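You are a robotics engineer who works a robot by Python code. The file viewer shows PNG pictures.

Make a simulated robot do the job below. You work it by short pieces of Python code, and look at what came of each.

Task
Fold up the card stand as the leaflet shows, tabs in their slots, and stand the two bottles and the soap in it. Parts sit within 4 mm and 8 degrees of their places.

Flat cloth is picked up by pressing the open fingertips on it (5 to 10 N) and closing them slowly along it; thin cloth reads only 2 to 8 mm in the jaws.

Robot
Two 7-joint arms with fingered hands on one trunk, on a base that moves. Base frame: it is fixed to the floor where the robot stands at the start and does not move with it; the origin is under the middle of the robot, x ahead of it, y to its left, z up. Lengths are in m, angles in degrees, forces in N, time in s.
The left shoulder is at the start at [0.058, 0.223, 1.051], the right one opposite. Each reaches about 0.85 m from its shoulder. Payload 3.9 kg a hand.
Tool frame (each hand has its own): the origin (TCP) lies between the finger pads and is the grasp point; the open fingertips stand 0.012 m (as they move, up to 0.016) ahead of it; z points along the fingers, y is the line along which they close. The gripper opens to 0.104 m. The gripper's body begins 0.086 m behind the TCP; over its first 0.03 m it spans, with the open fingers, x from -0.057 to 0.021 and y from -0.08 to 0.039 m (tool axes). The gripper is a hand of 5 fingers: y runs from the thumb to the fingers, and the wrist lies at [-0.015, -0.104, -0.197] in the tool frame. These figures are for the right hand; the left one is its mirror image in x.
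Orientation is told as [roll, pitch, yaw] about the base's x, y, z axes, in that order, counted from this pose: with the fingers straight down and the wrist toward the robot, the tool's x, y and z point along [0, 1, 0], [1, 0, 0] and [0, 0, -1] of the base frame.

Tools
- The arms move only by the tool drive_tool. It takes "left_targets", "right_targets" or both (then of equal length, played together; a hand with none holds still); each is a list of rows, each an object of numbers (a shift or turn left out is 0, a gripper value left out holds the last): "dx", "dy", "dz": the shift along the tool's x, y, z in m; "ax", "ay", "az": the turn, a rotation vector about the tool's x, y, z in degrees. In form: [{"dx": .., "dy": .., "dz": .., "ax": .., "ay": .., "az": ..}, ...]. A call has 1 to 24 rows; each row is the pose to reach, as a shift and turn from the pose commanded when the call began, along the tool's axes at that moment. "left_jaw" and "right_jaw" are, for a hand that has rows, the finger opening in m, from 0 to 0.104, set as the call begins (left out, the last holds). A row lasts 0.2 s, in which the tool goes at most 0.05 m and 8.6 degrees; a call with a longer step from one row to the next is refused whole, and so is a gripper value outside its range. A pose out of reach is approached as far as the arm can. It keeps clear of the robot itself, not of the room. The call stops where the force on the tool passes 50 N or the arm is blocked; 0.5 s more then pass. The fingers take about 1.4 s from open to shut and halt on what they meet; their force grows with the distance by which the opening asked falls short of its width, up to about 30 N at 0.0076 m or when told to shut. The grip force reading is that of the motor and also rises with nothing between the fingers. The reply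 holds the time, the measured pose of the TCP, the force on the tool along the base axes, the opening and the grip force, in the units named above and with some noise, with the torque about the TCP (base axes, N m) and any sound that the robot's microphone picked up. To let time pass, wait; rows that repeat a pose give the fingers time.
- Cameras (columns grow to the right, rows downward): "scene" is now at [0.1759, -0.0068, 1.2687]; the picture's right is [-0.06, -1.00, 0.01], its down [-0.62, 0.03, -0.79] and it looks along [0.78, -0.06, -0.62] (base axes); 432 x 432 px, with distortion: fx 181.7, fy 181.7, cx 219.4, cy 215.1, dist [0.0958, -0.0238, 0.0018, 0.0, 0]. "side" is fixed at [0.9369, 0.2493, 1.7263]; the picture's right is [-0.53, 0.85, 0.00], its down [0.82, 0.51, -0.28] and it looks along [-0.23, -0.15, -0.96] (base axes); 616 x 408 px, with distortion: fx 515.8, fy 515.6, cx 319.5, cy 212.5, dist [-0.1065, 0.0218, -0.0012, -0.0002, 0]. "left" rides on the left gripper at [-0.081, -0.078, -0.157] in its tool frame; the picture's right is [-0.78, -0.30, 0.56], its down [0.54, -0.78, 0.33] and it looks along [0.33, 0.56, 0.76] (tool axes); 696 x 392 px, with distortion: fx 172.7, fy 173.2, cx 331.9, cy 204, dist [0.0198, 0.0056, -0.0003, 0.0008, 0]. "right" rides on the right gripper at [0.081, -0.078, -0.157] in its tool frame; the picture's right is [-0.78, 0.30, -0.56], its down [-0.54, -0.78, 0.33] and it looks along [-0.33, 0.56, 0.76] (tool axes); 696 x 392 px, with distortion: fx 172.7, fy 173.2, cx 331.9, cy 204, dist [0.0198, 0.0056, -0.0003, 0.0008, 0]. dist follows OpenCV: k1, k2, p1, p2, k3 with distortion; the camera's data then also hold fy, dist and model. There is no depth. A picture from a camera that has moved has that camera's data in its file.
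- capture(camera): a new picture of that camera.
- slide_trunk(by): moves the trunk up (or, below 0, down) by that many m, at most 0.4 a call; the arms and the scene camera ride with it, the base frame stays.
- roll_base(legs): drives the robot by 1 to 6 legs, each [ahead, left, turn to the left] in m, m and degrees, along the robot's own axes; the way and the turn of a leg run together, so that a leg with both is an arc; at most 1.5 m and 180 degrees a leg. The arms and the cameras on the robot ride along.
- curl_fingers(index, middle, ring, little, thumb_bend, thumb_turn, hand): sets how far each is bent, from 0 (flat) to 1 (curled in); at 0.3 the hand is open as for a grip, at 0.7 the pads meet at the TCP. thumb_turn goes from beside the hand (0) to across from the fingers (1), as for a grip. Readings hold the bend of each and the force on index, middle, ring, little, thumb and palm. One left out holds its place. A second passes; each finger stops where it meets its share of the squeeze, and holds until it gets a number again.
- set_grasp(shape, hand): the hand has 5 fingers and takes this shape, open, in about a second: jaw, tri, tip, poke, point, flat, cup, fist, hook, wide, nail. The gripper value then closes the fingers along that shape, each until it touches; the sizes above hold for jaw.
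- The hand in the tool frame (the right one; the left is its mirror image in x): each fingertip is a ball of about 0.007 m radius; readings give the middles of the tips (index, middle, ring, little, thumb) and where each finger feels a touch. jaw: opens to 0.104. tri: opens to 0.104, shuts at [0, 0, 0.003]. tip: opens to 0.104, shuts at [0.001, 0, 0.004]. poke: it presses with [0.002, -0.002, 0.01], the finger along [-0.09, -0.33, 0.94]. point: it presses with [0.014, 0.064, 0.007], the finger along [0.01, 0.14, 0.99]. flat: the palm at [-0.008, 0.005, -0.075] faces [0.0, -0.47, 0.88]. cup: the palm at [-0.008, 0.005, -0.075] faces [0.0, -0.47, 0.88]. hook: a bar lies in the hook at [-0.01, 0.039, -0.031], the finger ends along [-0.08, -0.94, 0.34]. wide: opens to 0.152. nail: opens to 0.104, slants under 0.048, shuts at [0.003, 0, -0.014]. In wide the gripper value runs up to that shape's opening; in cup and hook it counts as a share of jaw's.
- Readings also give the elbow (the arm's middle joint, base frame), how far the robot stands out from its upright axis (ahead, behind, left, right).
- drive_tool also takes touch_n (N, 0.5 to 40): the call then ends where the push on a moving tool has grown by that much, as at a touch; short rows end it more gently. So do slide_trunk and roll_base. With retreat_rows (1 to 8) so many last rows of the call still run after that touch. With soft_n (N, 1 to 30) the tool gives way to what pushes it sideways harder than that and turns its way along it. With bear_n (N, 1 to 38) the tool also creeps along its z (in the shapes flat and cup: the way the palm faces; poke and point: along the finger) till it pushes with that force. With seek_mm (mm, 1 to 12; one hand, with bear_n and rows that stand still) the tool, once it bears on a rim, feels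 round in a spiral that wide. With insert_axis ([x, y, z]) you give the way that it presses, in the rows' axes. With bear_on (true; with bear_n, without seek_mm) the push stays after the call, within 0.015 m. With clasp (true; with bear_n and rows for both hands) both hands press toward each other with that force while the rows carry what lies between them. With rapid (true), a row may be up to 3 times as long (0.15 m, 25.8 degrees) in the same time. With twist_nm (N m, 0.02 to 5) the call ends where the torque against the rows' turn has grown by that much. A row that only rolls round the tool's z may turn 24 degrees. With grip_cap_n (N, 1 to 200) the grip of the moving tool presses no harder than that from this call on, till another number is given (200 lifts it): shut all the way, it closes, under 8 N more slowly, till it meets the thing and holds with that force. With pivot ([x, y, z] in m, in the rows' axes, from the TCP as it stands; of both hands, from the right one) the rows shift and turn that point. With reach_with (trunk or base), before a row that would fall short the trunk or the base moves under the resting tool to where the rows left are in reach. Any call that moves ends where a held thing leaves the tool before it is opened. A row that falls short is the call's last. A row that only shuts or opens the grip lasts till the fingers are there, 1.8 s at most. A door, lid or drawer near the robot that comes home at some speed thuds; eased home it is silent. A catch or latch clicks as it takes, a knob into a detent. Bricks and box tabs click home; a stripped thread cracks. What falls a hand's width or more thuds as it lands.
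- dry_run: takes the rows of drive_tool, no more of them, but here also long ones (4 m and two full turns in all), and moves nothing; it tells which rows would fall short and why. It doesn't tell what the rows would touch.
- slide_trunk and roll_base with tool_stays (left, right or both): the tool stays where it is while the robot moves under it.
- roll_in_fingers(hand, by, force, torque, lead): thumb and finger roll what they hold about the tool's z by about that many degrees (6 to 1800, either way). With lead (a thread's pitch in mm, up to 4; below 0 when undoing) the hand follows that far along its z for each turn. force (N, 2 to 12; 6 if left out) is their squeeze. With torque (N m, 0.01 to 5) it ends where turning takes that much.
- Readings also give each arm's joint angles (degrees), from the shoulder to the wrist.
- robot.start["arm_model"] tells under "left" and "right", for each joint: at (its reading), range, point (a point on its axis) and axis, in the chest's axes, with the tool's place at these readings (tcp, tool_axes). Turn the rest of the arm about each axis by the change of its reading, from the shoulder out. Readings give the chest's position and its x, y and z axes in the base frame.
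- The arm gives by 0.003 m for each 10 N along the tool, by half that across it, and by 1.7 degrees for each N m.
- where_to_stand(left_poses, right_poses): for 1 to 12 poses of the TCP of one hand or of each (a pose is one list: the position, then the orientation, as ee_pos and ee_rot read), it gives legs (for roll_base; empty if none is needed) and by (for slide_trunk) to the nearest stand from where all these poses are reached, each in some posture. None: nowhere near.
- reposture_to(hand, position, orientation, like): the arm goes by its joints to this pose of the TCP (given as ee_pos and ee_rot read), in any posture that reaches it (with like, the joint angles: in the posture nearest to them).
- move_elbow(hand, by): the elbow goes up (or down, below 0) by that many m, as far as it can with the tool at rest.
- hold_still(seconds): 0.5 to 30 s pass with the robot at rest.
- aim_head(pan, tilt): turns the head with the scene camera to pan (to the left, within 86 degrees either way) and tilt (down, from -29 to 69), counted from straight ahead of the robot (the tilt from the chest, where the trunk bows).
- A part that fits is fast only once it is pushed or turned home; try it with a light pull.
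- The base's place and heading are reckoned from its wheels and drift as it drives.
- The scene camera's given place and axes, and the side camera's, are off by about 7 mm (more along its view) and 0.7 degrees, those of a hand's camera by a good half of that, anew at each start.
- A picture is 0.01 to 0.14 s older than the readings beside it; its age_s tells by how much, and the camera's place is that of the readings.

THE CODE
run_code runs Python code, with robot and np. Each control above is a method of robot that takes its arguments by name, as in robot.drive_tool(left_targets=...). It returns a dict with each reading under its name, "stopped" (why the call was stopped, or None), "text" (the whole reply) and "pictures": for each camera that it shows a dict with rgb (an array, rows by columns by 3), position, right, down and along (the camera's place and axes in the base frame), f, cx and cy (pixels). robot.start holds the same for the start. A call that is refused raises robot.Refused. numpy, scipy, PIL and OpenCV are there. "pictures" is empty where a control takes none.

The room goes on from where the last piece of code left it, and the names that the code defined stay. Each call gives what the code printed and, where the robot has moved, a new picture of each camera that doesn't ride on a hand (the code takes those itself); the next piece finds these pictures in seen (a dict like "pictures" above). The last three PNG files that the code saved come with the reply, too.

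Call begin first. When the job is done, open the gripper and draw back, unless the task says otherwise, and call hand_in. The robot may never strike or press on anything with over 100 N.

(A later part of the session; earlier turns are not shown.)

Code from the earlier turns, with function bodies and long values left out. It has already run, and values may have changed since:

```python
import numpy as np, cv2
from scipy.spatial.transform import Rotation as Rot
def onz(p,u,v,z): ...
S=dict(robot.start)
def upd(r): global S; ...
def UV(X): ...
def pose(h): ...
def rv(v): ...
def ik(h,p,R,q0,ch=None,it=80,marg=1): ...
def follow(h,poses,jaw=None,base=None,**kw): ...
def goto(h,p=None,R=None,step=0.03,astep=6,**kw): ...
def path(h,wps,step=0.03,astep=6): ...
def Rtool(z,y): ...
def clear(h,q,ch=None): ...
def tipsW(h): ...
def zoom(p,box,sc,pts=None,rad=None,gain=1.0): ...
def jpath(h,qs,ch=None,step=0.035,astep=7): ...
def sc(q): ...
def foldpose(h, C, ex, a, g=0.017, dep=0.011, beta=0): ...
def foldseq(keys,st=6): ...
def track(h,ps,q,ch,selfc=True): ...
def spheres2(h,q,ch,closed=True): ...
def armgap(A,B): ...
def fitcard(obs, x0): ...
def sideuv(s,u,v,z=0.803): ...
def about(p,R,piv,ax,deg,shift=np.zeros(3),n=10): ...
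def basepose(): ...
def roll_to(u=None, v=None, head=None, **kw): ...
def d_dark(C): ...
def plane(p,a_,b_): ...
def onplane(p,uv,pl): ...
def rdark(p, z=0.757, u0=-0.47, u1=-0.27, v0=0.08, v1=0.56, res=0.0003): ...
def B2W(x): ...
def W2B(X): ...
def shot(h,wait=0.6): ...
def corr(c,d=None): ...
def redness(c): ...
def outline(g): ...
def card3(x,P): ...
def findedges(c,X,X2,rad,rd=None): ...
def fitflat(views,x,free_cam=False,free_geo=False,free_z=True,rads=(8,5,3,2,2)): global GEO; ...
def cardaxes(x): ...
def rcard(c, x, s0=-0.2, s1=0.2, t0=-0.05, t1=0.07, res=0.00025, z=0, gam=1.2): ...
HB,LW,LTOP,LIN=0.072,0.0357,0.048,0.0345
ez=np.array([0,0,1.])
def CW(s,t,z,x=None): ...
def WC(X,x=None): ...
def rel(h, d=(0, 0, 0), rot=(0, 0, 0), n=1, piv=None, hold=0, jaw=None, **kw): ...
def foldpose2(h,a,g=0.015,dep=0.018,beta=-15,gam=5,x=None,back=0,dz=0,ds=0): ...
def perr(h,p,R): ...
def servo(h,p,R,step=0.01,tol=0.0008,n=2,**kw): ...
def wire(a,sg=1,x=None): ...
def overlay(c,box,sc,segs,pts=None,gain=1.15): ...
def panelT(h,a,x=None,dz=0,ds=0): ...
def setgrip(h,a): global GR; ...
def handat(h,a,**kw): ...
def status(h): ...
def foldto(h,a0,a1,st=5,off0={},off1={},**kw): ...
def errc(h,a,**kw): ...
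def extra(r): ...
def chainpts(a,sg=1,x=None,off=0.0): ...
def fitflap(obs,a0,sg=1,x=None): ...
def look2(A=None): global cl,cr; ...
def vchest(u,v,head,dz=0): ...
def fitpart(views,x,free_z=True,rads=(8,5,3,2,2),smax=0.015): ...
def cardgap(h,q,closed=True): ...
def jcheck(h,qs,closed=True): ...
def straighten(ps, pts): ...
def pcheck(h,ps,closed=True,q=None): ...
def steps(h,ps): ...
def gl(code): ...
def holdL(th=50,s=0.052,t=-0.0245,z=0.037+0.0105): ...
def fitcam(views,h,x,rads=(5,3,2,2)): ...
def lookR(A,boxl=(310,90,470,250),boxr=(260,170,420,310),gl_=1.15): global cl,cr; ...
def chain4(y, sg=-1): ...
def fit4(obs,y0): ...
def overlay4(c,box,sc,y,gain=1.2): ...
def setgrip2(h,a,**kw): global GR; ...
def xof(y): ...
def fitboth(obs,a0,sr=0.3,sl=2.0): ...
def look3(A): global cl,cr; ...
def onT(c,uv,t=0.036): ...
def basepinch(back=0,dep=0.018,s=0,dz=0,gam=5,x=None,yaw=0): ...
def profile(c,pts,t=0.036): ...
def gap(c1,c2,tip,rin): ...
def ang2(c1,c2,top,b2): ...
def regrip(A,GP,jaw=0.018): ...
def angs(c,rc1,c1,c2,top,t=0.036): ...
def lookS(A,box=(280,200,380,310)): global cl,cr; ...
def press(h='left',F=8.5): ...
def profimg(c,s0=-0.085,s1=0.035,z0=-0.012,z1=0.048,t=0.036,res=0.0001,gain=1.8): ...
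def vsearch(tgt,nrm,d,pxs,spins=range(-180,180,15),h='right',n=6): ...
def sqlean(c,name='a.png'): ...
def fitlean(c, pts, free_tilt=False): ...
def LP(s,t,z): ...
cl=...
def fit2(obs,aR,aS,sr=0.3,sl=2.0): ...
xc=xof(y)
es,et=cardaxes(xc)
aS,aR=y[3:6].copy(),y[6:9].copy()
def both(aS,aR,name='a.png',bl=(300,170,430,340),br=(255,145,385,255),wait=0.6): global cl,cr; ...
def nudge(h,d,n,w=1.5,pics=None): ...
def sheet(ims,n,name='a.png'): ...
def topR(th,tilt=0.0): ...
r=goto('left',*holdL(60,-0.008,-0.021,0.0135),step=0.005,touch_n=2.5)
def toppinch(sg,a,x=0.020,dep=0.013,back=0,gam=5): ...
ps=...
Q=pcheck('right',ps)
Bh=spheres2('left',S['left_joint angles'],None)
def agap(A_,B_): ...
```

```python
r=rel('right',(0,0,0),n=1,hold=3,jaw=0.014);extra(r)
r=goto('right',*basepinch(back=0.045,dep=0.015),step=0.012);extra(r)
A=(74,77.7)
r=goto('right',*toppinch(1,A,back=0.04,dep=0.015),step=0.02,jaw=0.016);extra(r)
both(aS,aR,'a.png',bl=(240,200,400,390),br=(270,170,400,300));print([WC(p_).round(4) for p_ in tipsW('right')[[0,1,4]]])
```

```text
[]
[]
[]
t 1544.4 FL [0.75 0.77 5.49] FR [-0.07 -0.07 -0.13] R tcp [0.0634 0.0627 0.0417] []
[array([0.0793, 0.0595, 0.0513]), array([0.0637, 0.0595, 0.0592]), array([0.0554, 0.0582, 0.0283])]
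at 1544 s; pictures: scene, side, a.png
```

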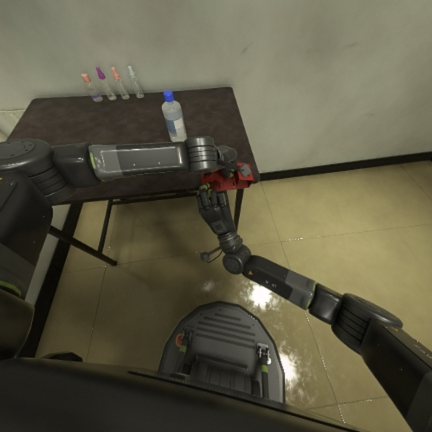

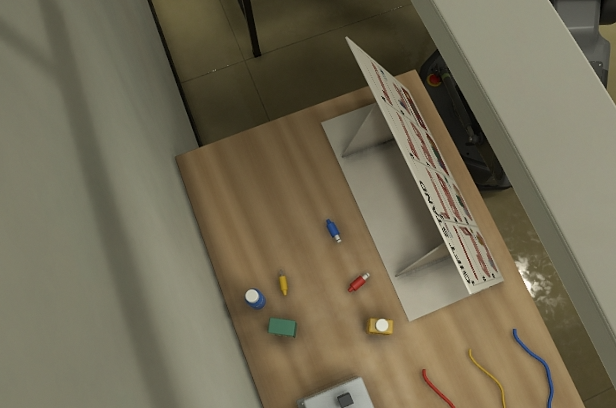

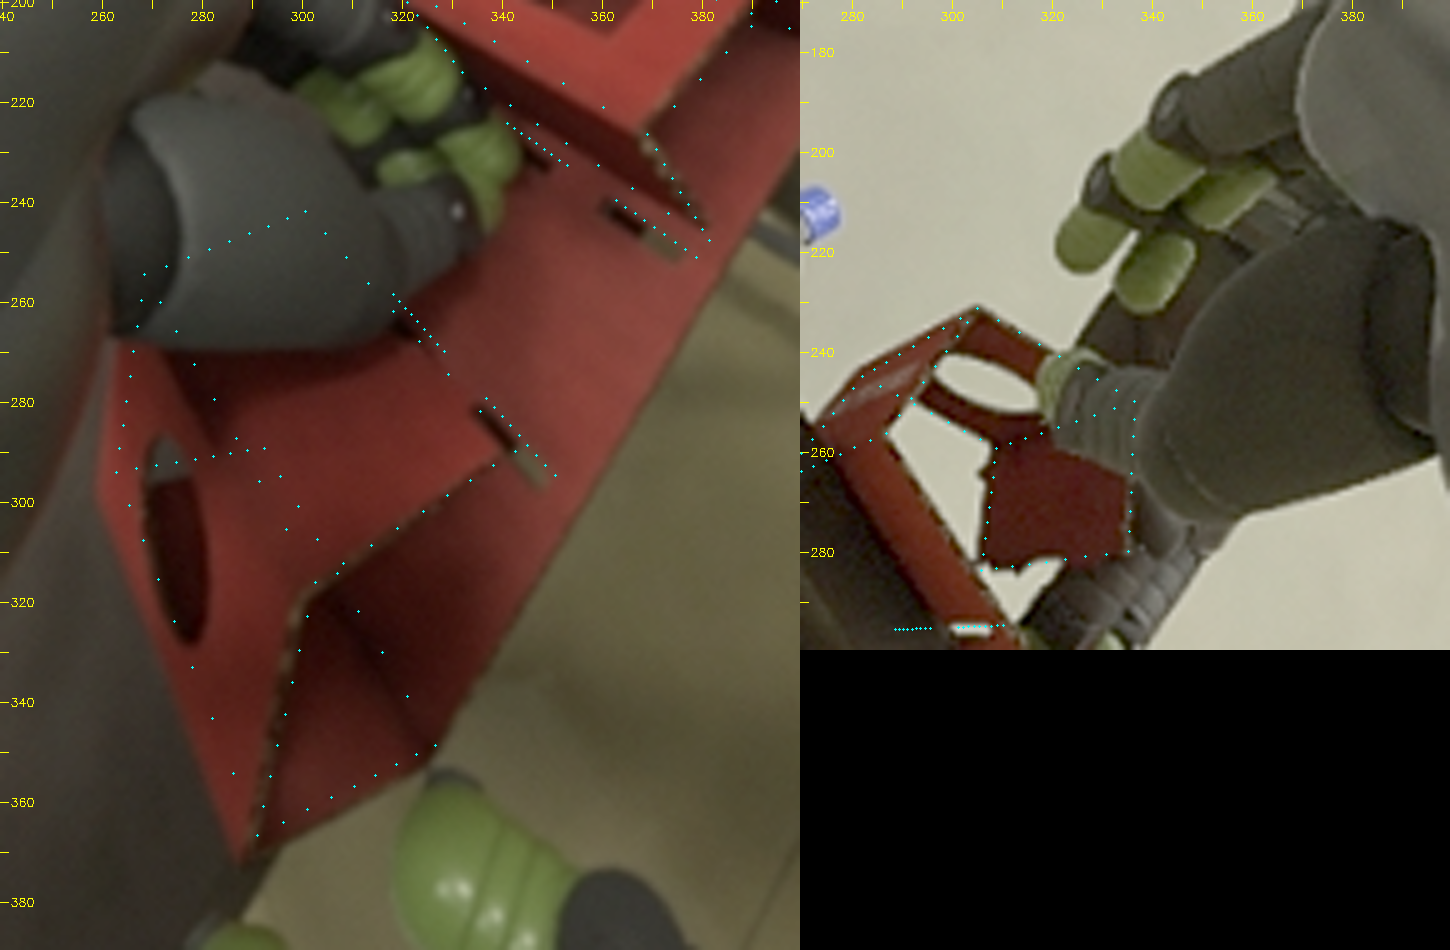

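```python
TP=dict(dep=0.014)
r=goto('right',*toppinch(1,A,back=0.01,**TP),step=0.008,touch_n=3.5);extra(r)
assert not r['stopped']
servo('right',*toppinch(1,A,**TP),step=0.004)
r=rel('right',(0,0,0),n=1,hold=2,jaw=0.0,grip_cap_n=8);extra(r)
def topto(sg,a0,a1,st=5,TP={},**kw):
    sq=foldseq([a0,a1],st);n=len(sq)-1;p,R=pose('right');pa,Ra=toppinch(sg,a0,**TP);ep=p-pa;er=Rot.from_matrix(R@Ra.T).as_rotvec();ps=[]
    for k in range(1,n+1):
        w=1-k/n;pk,Rk=toppinch(sg,sq[k],**TP);ps.append((pk+ep*w,Rot.from_rotvec(er*w).as_matrix()@Rk))
    r=follow('right',ps,base=(p,R),**kw);hd=[l for l in r['text'].split('\n') if 'heard' in l or 'stopped' in l]
    upd(robot.hold_still(seconds=1.0))
    print(a1,'err',(WC(pose('right')[0])-WC(ps[-1][0])).round(4),'FR',WC(xc[:3]+np.array(S['right_mean force'])).round(1),'FL',WC(xc[:3]+np.array(S['left_mean force'])).round(1),np.round(S['right_joint angles']),hd);return r
keys=[A,(55,77),(35,76),(14,74)]
for a0,a1 in zip(keys[:-1],keys[1:]):
    r=topto(1,a0,a1,6,TP)
    if r['stopped'] or np.linalg.norm(S['right_mean force'])>5:break
A=a1;both(aS,(*A,75.5),'a.png',bl=(220,200,400,390),br=(260,170,400,320))
```

```text
[]
servo right [0.0008 0.3157]
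[]
(55, 77) err [ 0.0003  0.0012 -0.001 ] FR [0.3 0.  1. ] FL [0.6 0.6 5.3] [  45.   12.  -77.   83. -115.  -39.   93.] []
(35, 76) err [0.0001 0.0013 0.001 ] FR [0.2 0.7 0.3] FL [0.4 0.  5. ] [  42.   13.  -70.   90. -109.  -18.   68.] []
(14, 74) err [ 0.0002 -0.001  -0.0003] FR [1.2 0.5 0.6] FL [-0.7 -0.8  4. ] [  24.   -2.  -42.   94. -133.   23.   53.] []
t 1557.5 FL [-0.71 -0.48  4.2 ] FR [1.12 0.64 1.13] R tcp [0.1074 0.024  0.0272] []
at 1558 s; pictures: scene, side, a.png
```

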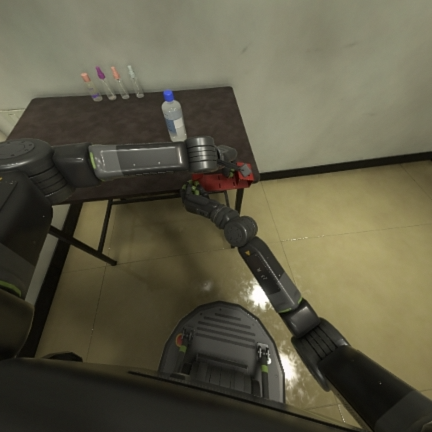

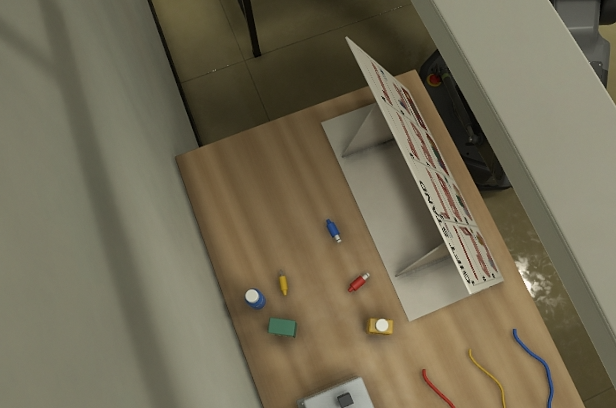

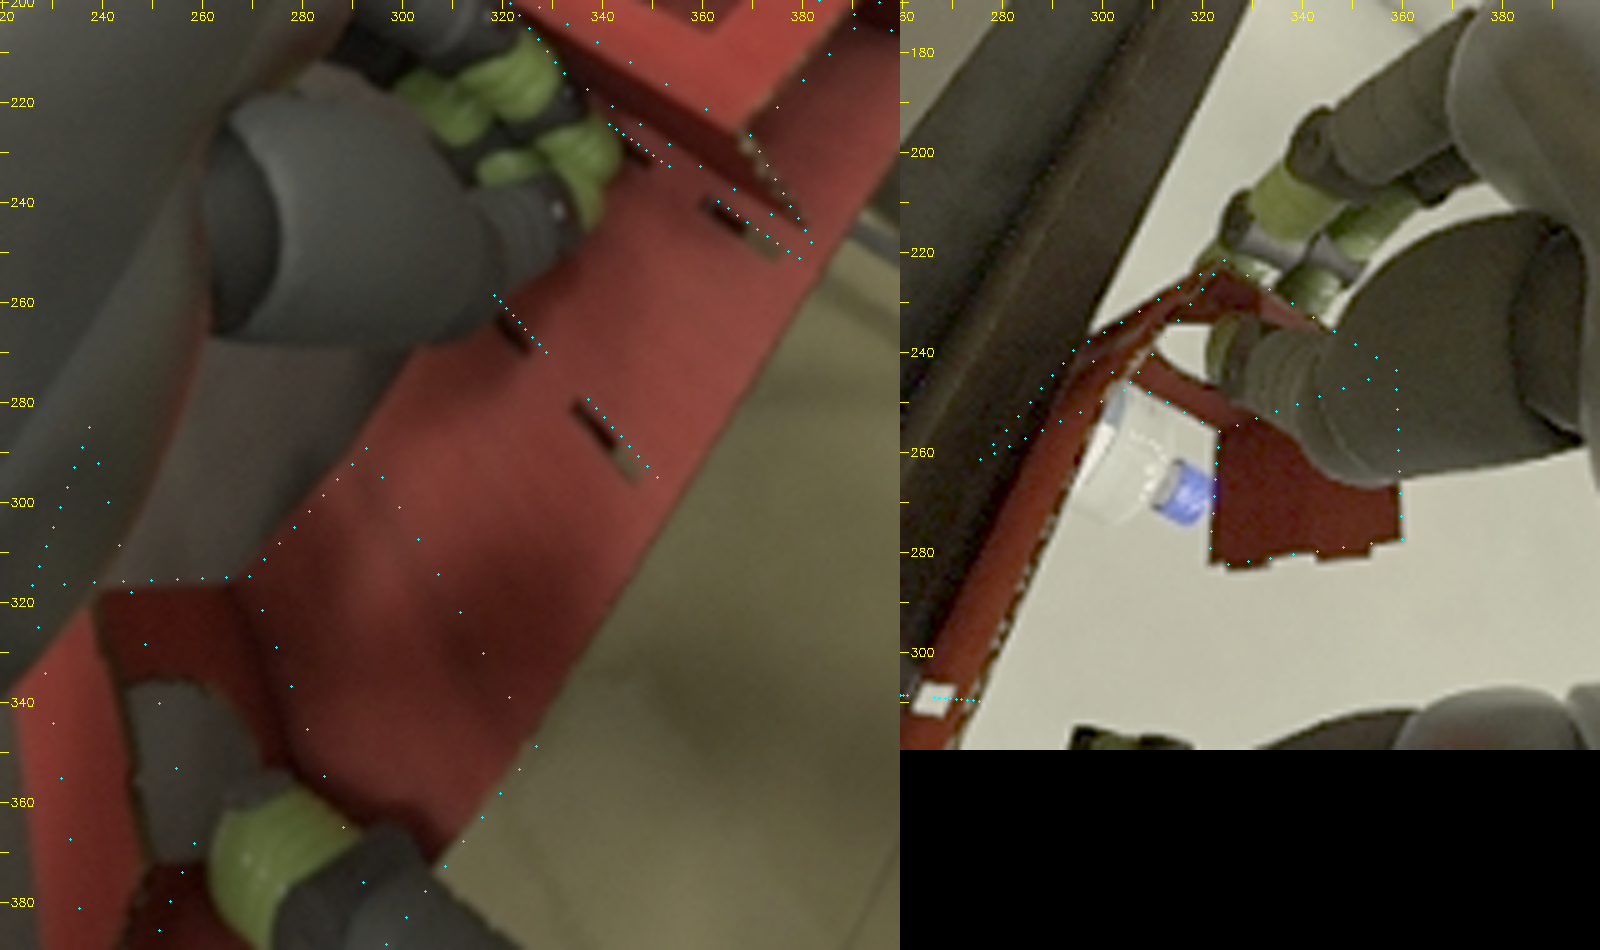

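```python
HP=holdL(60,0.039,-0.021,0.0135)
Br=spheres2('right',S['right_joint angles'],None);q,e=ik('left',*HP,np.array(S['left_joint angles']),None,marg=0);print(q.round(),e,agap(spheres2('left',q,None),Br))
r=rel('left',(0,0,0.009),n=2)
r=goto('left',HP[0]+0.007*ez,HP[1],step=0.008,touch_n=3);extra(r)
if not r['stopped']:
    r=goto('left',*HP,step=0.003);press(F=8)
print([WC(p_).round(4) for p_ in tipsW('left')[[0,1,4]]])
both(aS,(*A,75.5),'a.png',bl=(260,120,440,330),br=(260,170,400,340))
```

```text
[ 86.  41. -90. 105.  38. -58.  63.] 5.756356228489226e-05 (np.float64(0.03), np.int64(5), np.int64(4), [0.052, 0.002, 0.045], np.float64(0.015), [0.1, 0.021, 0.028], np.float64(0.009))
[]
press left [-0.1  1.3  7.1] [ 0.0389 -0.0218  0.013 ]
[array([ 0.028 , -0.0229,  0.0093]), array([ 0.0461, -0.0284,  0.0099]), array([ 0.0398, -0.0195,  0.0105])]
t 1566.7 FL [-0.77  0.75  6.89] FR [ 0.97  0.43 -0.05] R tcp [0.1075 0.024  0.027 ] []
at 1567 s; pictures: scene, side, a.png
```

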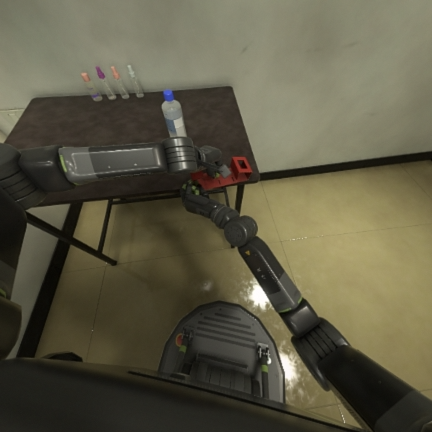

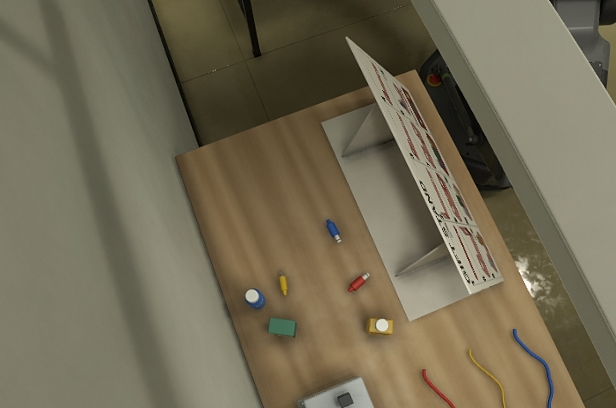

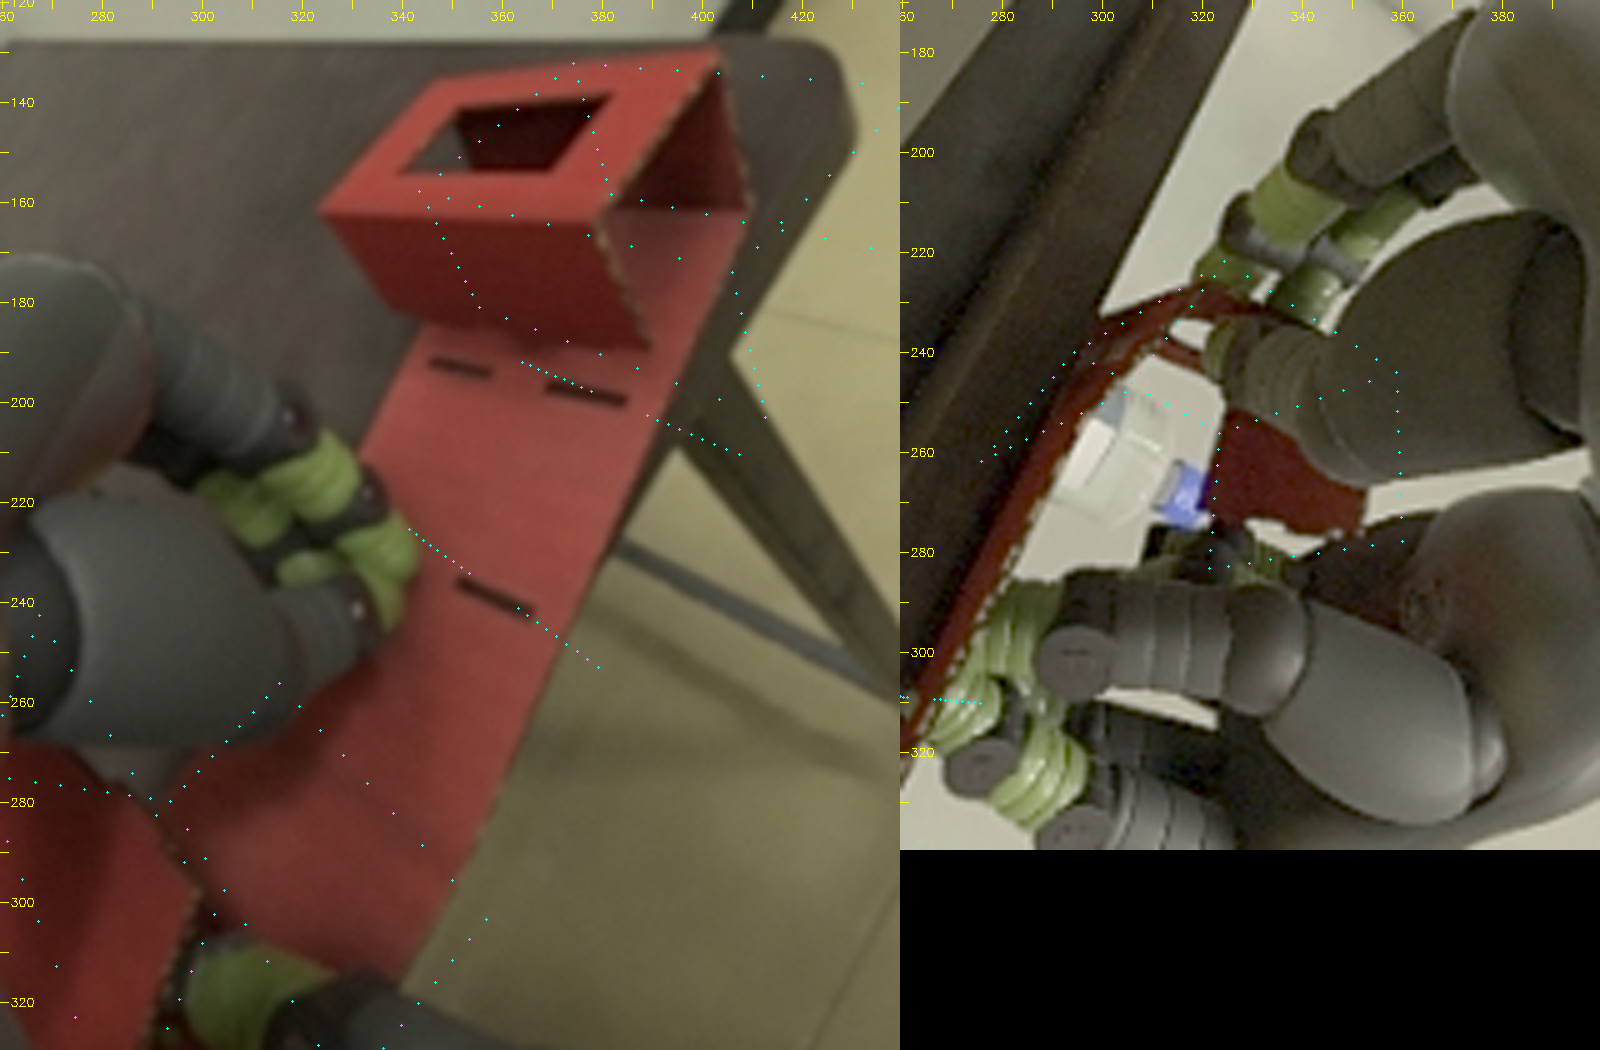

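```python
def slotfit(c,pts,d=(3.0,-0.7)):
    # pts: list of (uv,(s,t)) on the base top; left camera offset d
    P=np.array([WC(onz(corr(c),uv[0]+d[0],uv[1]+d[1],xc[2]))[:2] for uv,_ in pts]);M=np.array([m for _,m in pts],float)
    Pc,Mc=P-P.mean(0),M-M.mean(0);a=np.arctan2((Mc[:,0]*Pc[:,1]-Mc[:,1]*Pc[:,0]).sum(),(Mc*Pc).sum());Rm=np.array([[np.cos(a),-np.sin(a)],[np.sin(a),np.cos(a)]])
    o=P.mean(0)-Rm@M.mean(0);print('centre',o.round(4),'yaw',round(np.degrees(a),2),'res',((M@Rm.T+o)-P).round(4).tolist());return np.array([o[0],o[1],np.degrees(a)])
y=slotfit(cl,[((345.5,191.7),(-.024,-.0285)),((358,194.5),(-.024,-.0075)),((368.7,196.5),(-.024,.0075)),((385,200),(-.024,.0285)),((351,235.7),(.024,.0075)),((366.5,243),(.024,.0285)),((410,161.5),(-.072,.036))])
x1=xof(y);print(UV(x1[:3]),[WC(p_,x1).round(4) for p_ in tipsW('right')[[0,1,4]]])
```

```text
centre [ 0.0018 -0.0186] yaw 10.65 res [[0.0006, -0.0002], [0.0001, 0.0003], [0.0003, 0.0002], [-0.0001, 0.0006], [-0.0003, -0.0007], [-0.001, -0.0003], [0.0005, 0.0]]
[-0.3839  0.339   0.7587] [array([0.116 , 0.0185, 0.0172]), array([0.1178, 0.0195, 0.0352]), array([0.1041, 0.0197, 0.0284])]
at 1567 s; pictures: none, as the robot has not moved
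```

```python
r=rel('left',(0,0,0.0005),n=1,hold=1);upd(robot.hold_still(seconds=0.6));print(S['left_mean force'])
piv=CW(0.107,0.019,0.0)
Q_=rv([0,0,-10.65]);d=xc[:3]-(piv+Q_@(x1[:3]-piv));d[2]=0;print(d.round(4))
r=rel('left',np.array([0,0,-0.0008])+d,rot=(0,0,-10.65),piv=piv,n=8);extra(r)
both(aS,(*A,75.5),'a.png',bl=(260,120,440,330),br=(260,170,400,340))
```

```text
[-0.46, 1.28, 6.57]
[ 0.0016 -0.0033  0.    ]
[]
t 1570.5 FL [-0.66 -1.13  5.03] FR [ 0.82  0.5  -0.39] R tcp [0.1073 0.024  0.027 ] []
at 1571 s; pictures: scene, side, a.png
```

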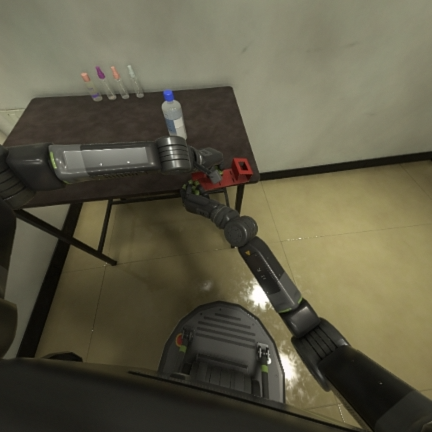

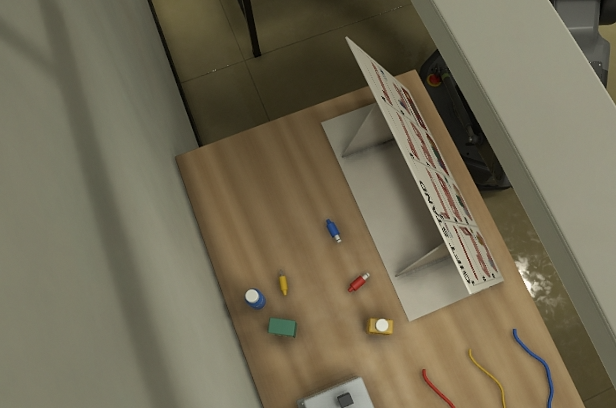

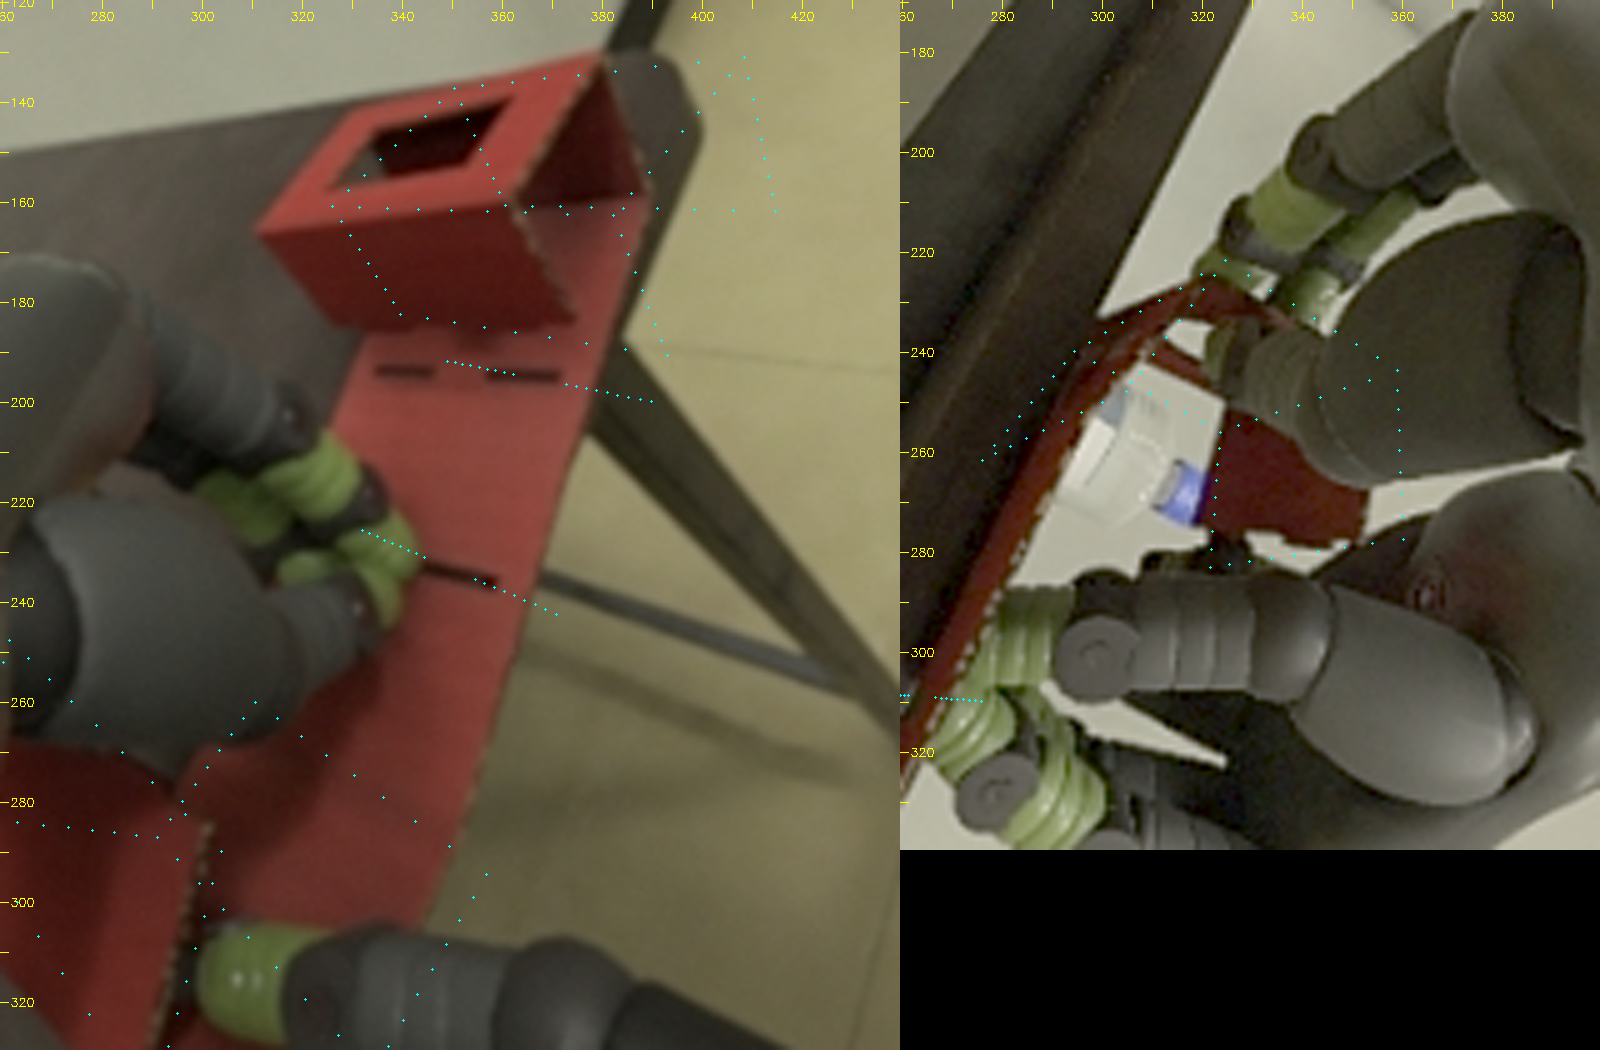

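```python
r=rel('left',0.009*ez,n=2);r=goto('left',*holdL(60,0.018,-0.021,0.022),step=0.008)
p,R=pose('right');ps=[(piv+rv([0,0,-a])@(p-piv),rv([0,0,-a])@R) for a in(2,4,6,8,10.5)];Q=pcheck('right',ps)
both(aS,(*A,75.5),'a.png',bl=(260,120,440,330),br=(260,170,400,340))
```

```text
right 5 err 0.0 marg 9.0 clear [ 0.589  0.538  0.888  0.013 -0.01 ] card 0.009 arm 0.05 q [  14.  -14.  -35.   95. -152.   23.   54.]
t 1573.2 FL [-0.25  0.09  0.21] FR [ 0.28 -0.08  0.  ] R tcp [0.1072 0.0238 0.027 ] []
at 1573 s; pictures: scene, side, a.png
```

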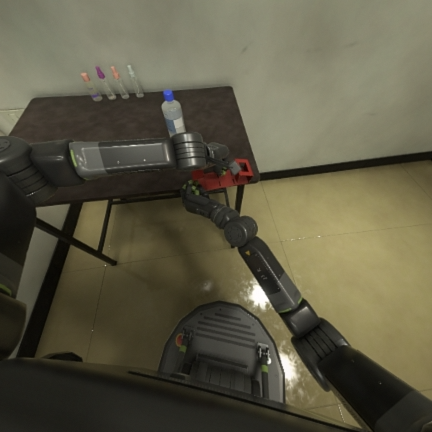

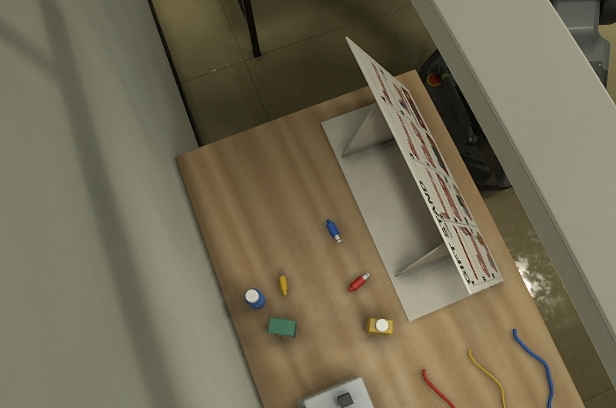

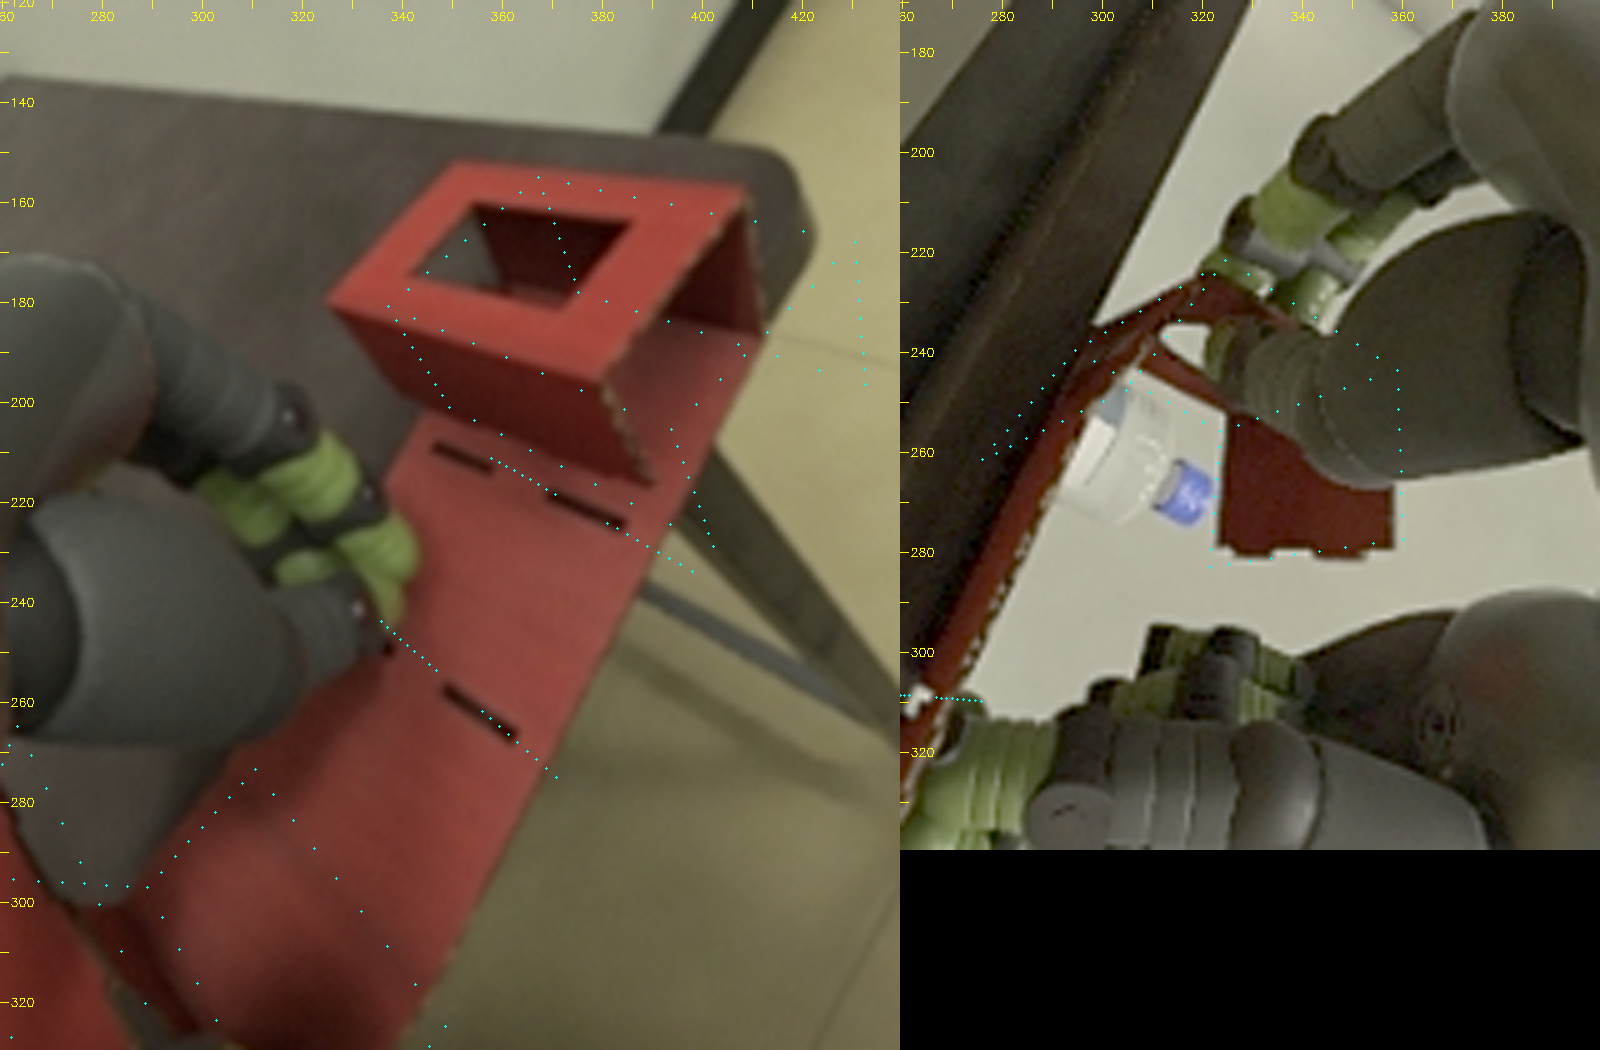

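```python
r=rel('right',0.005*et,rot=(0,0,-4),piv=piv,n=4);extra(r)
both(aS,(*A,75.5),'a.png',bl=(260,120,440,330),br=(260,170,400,340))
```

```text
[]
t 1575.1 FL [ 0.18  0.02 -0.45] FR [-0.03  0.26  0.28] R tcp [0.106  0.0283 0.0258] []
at 1575 s; pictures: scene, side, a.png
```

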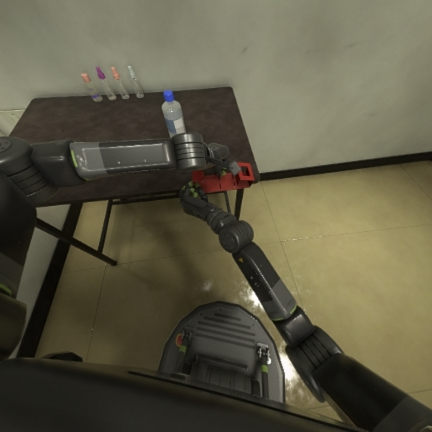

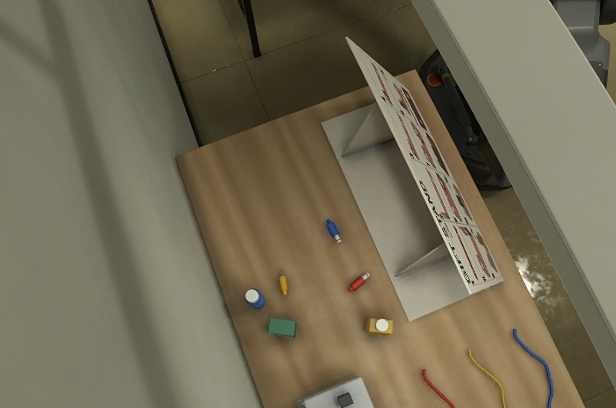

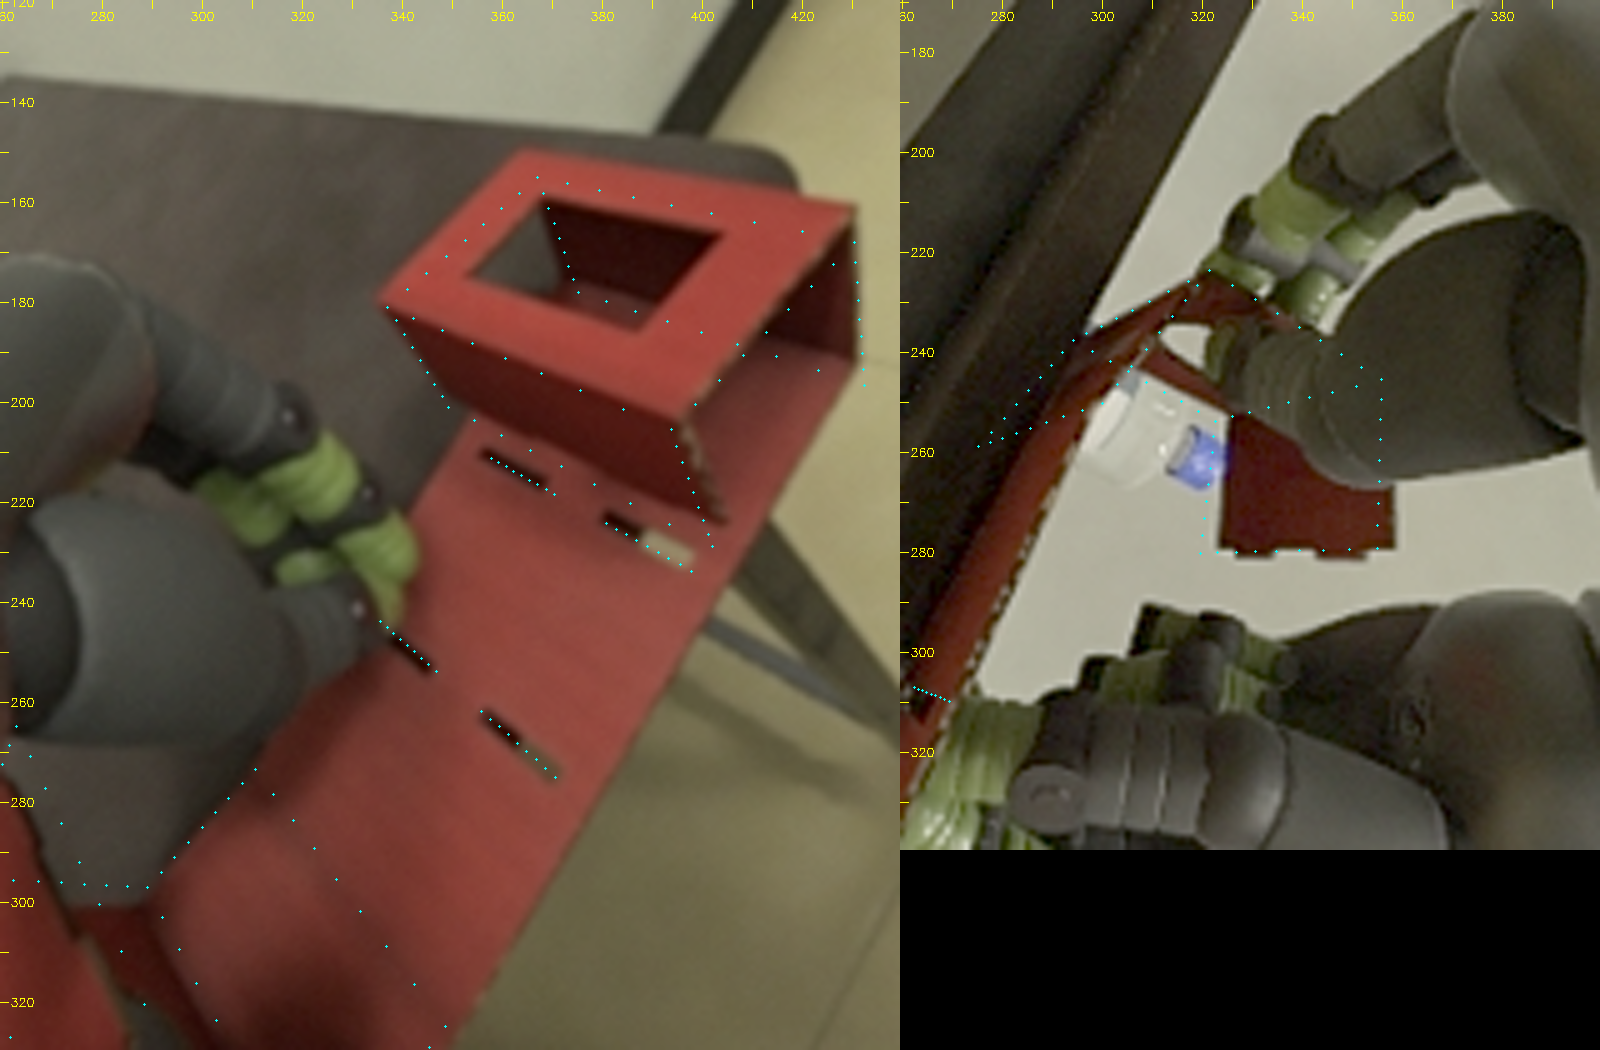

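```python
r=goto('left',*holdL(60,0.024,-0.020,0.0135),step=0.004);press(F=7)
r=rel('left',0.012*es-0.001*ez,n=6);extra(r);press(F=8)
r=rel('right',(0,0,0),n=1,hold=3,jaw=0.012);r=rel('right',0.045*et,n=5);extra(r)
print([WC(p_).round(4) for p_ in tipsW('left')[[0,1,4]]])
both(aS,(21,77,75.5),'a.png',bl=(260,120,440,330),br=(240,190,380,360))
```

```text
press left [1.3 0.1 5.9] [ 0.0239 -0.0207  0.0124]
[]
press left [-1.9  1.4  6.8] [ 0.0347 -0.0205  0.0118]
[]
[array([ 0.023 , -0.0213,  0.0072]), array([ 0.0416, -0.0271,  0.0074]), array([ 0.0341, -0.0181,  0.0089])]
t 1586.8 FL [-0.62 -0.17  5.47] FR [-0.26  0.37 -0.02] R tcp [0.1057 0.0739 0.0267] []
at 1587 s; pictures: scene, side, a.png
```

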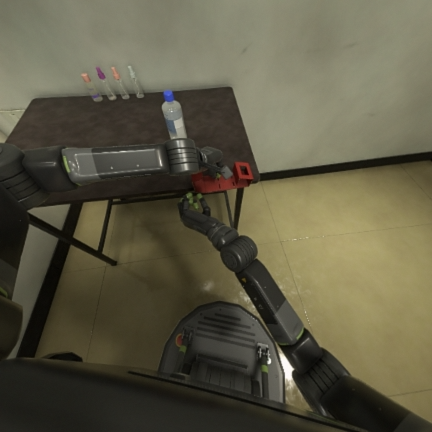

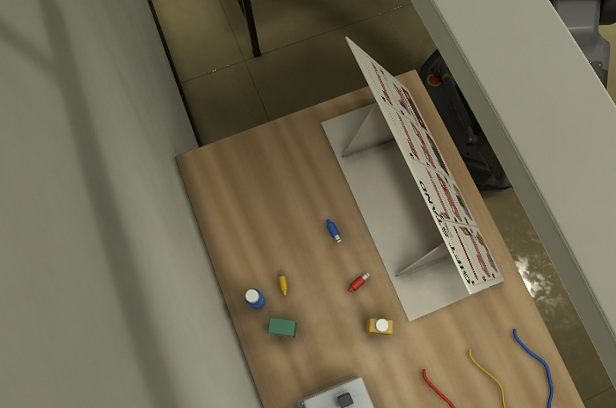

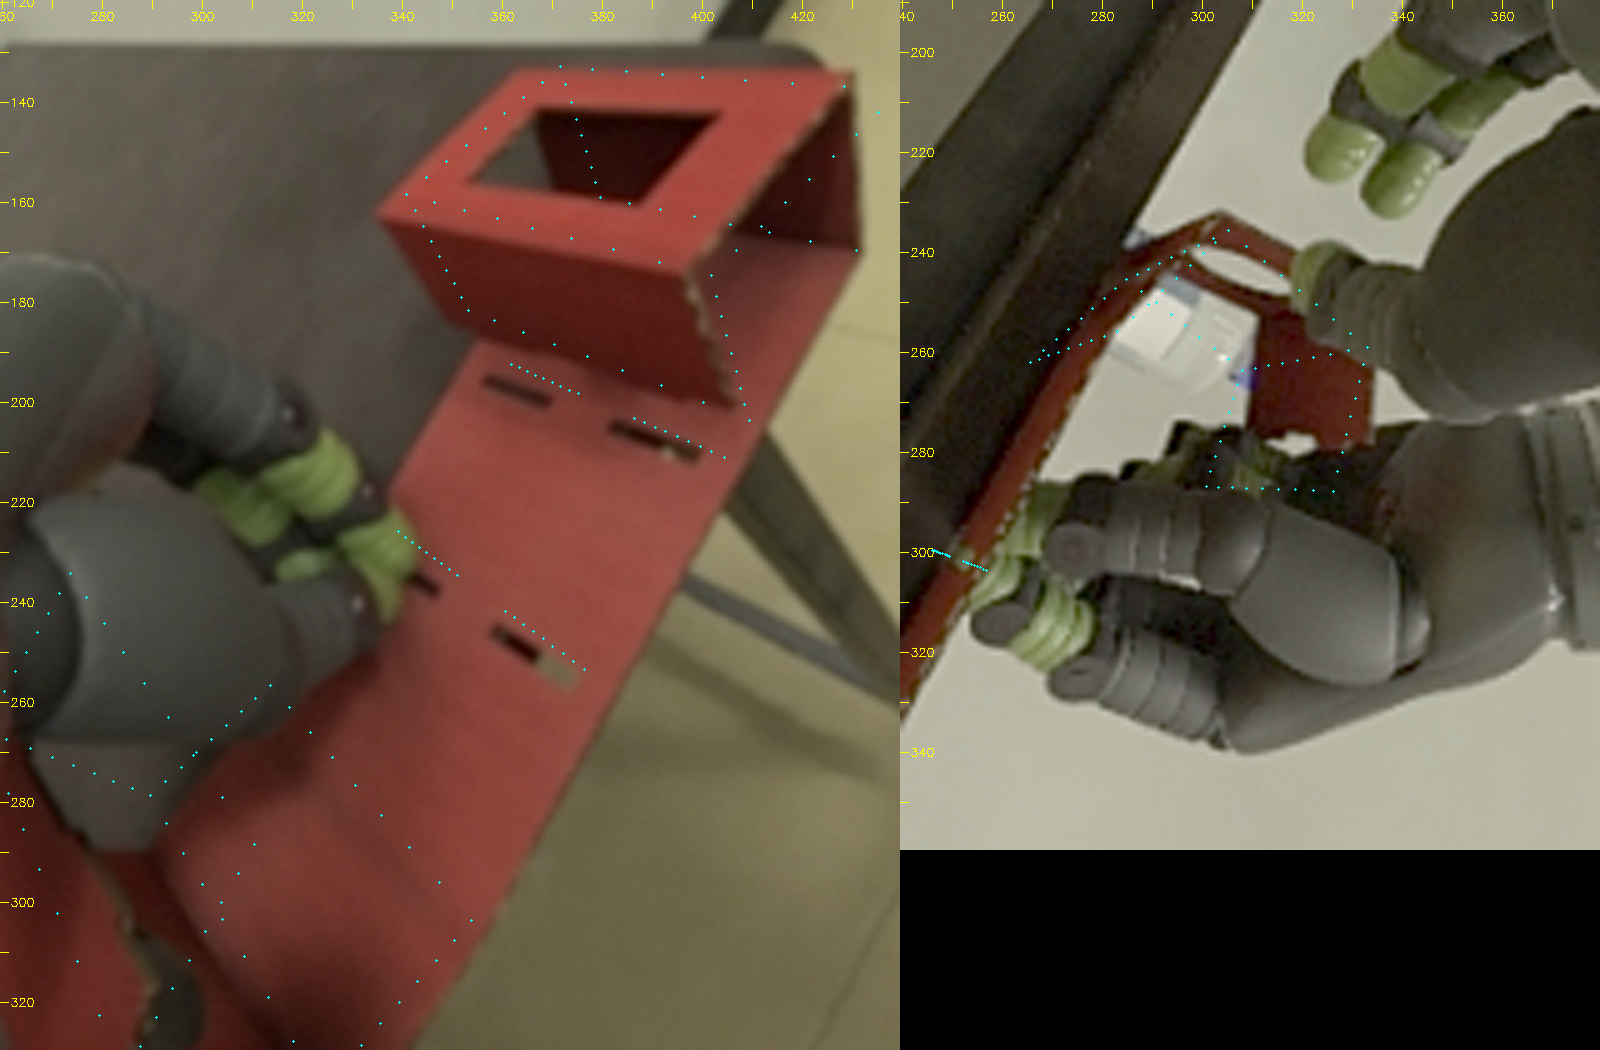

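```python
y=slotfit(cl,[((356.3,195.7),(-.024,-.0285)),((369.7,200),(-.024,-.0075)),((381.5,204.3),(-.024,.0075)),((399.5,211.3),(-.024,.0285)),((358,245.3),(.024,.0075)),((375,256),(.024,.0285)),((432.3,169.7),(-.072,.036))])
xc=xof(y);es,et=cardaxes(xc)
A=(75.3,86.7,95.4);GP=dict(beta=0,g=0.016,dep=0.018)
ps=path('right',[foldpose2('right',A,back=0.055,**GP),foldpose2('right',A,back=0.04,**GP)]);Q=pcheck('right',ps)
r=follow('right',ps,jaw=0.016);extra(r)
both(aS,(21,77,75.5),'a.png',bl=(320,120,450,270),br=(260,170,380,310))
```

```text
centre [0.0021 0.0003] yaw 4.24 res [[0.0001, -0.0004], [0.0005, 0.0007], [0.0003, 0.0], [-0.0004, 0.0002], [-0.0006, -0.0002], [-0.0006, -0.0003], [0.0006, -0.0]]
right 6 err 0.0002 marg 19.8 clear [0.671 0.619 0.919 0.037 0.085] card 0.021 arm 0.044 q [  53.   38.  -81.  101. -121.  -21.   91.]
[]
t 1589.7 FL [0.47 0.67 6.14] FR [ 0.2   0.05 -0.02] R tcp [-0.0294  0.0613  0.0319] []
at 1590 s; pictures: scene, side, a.png
```

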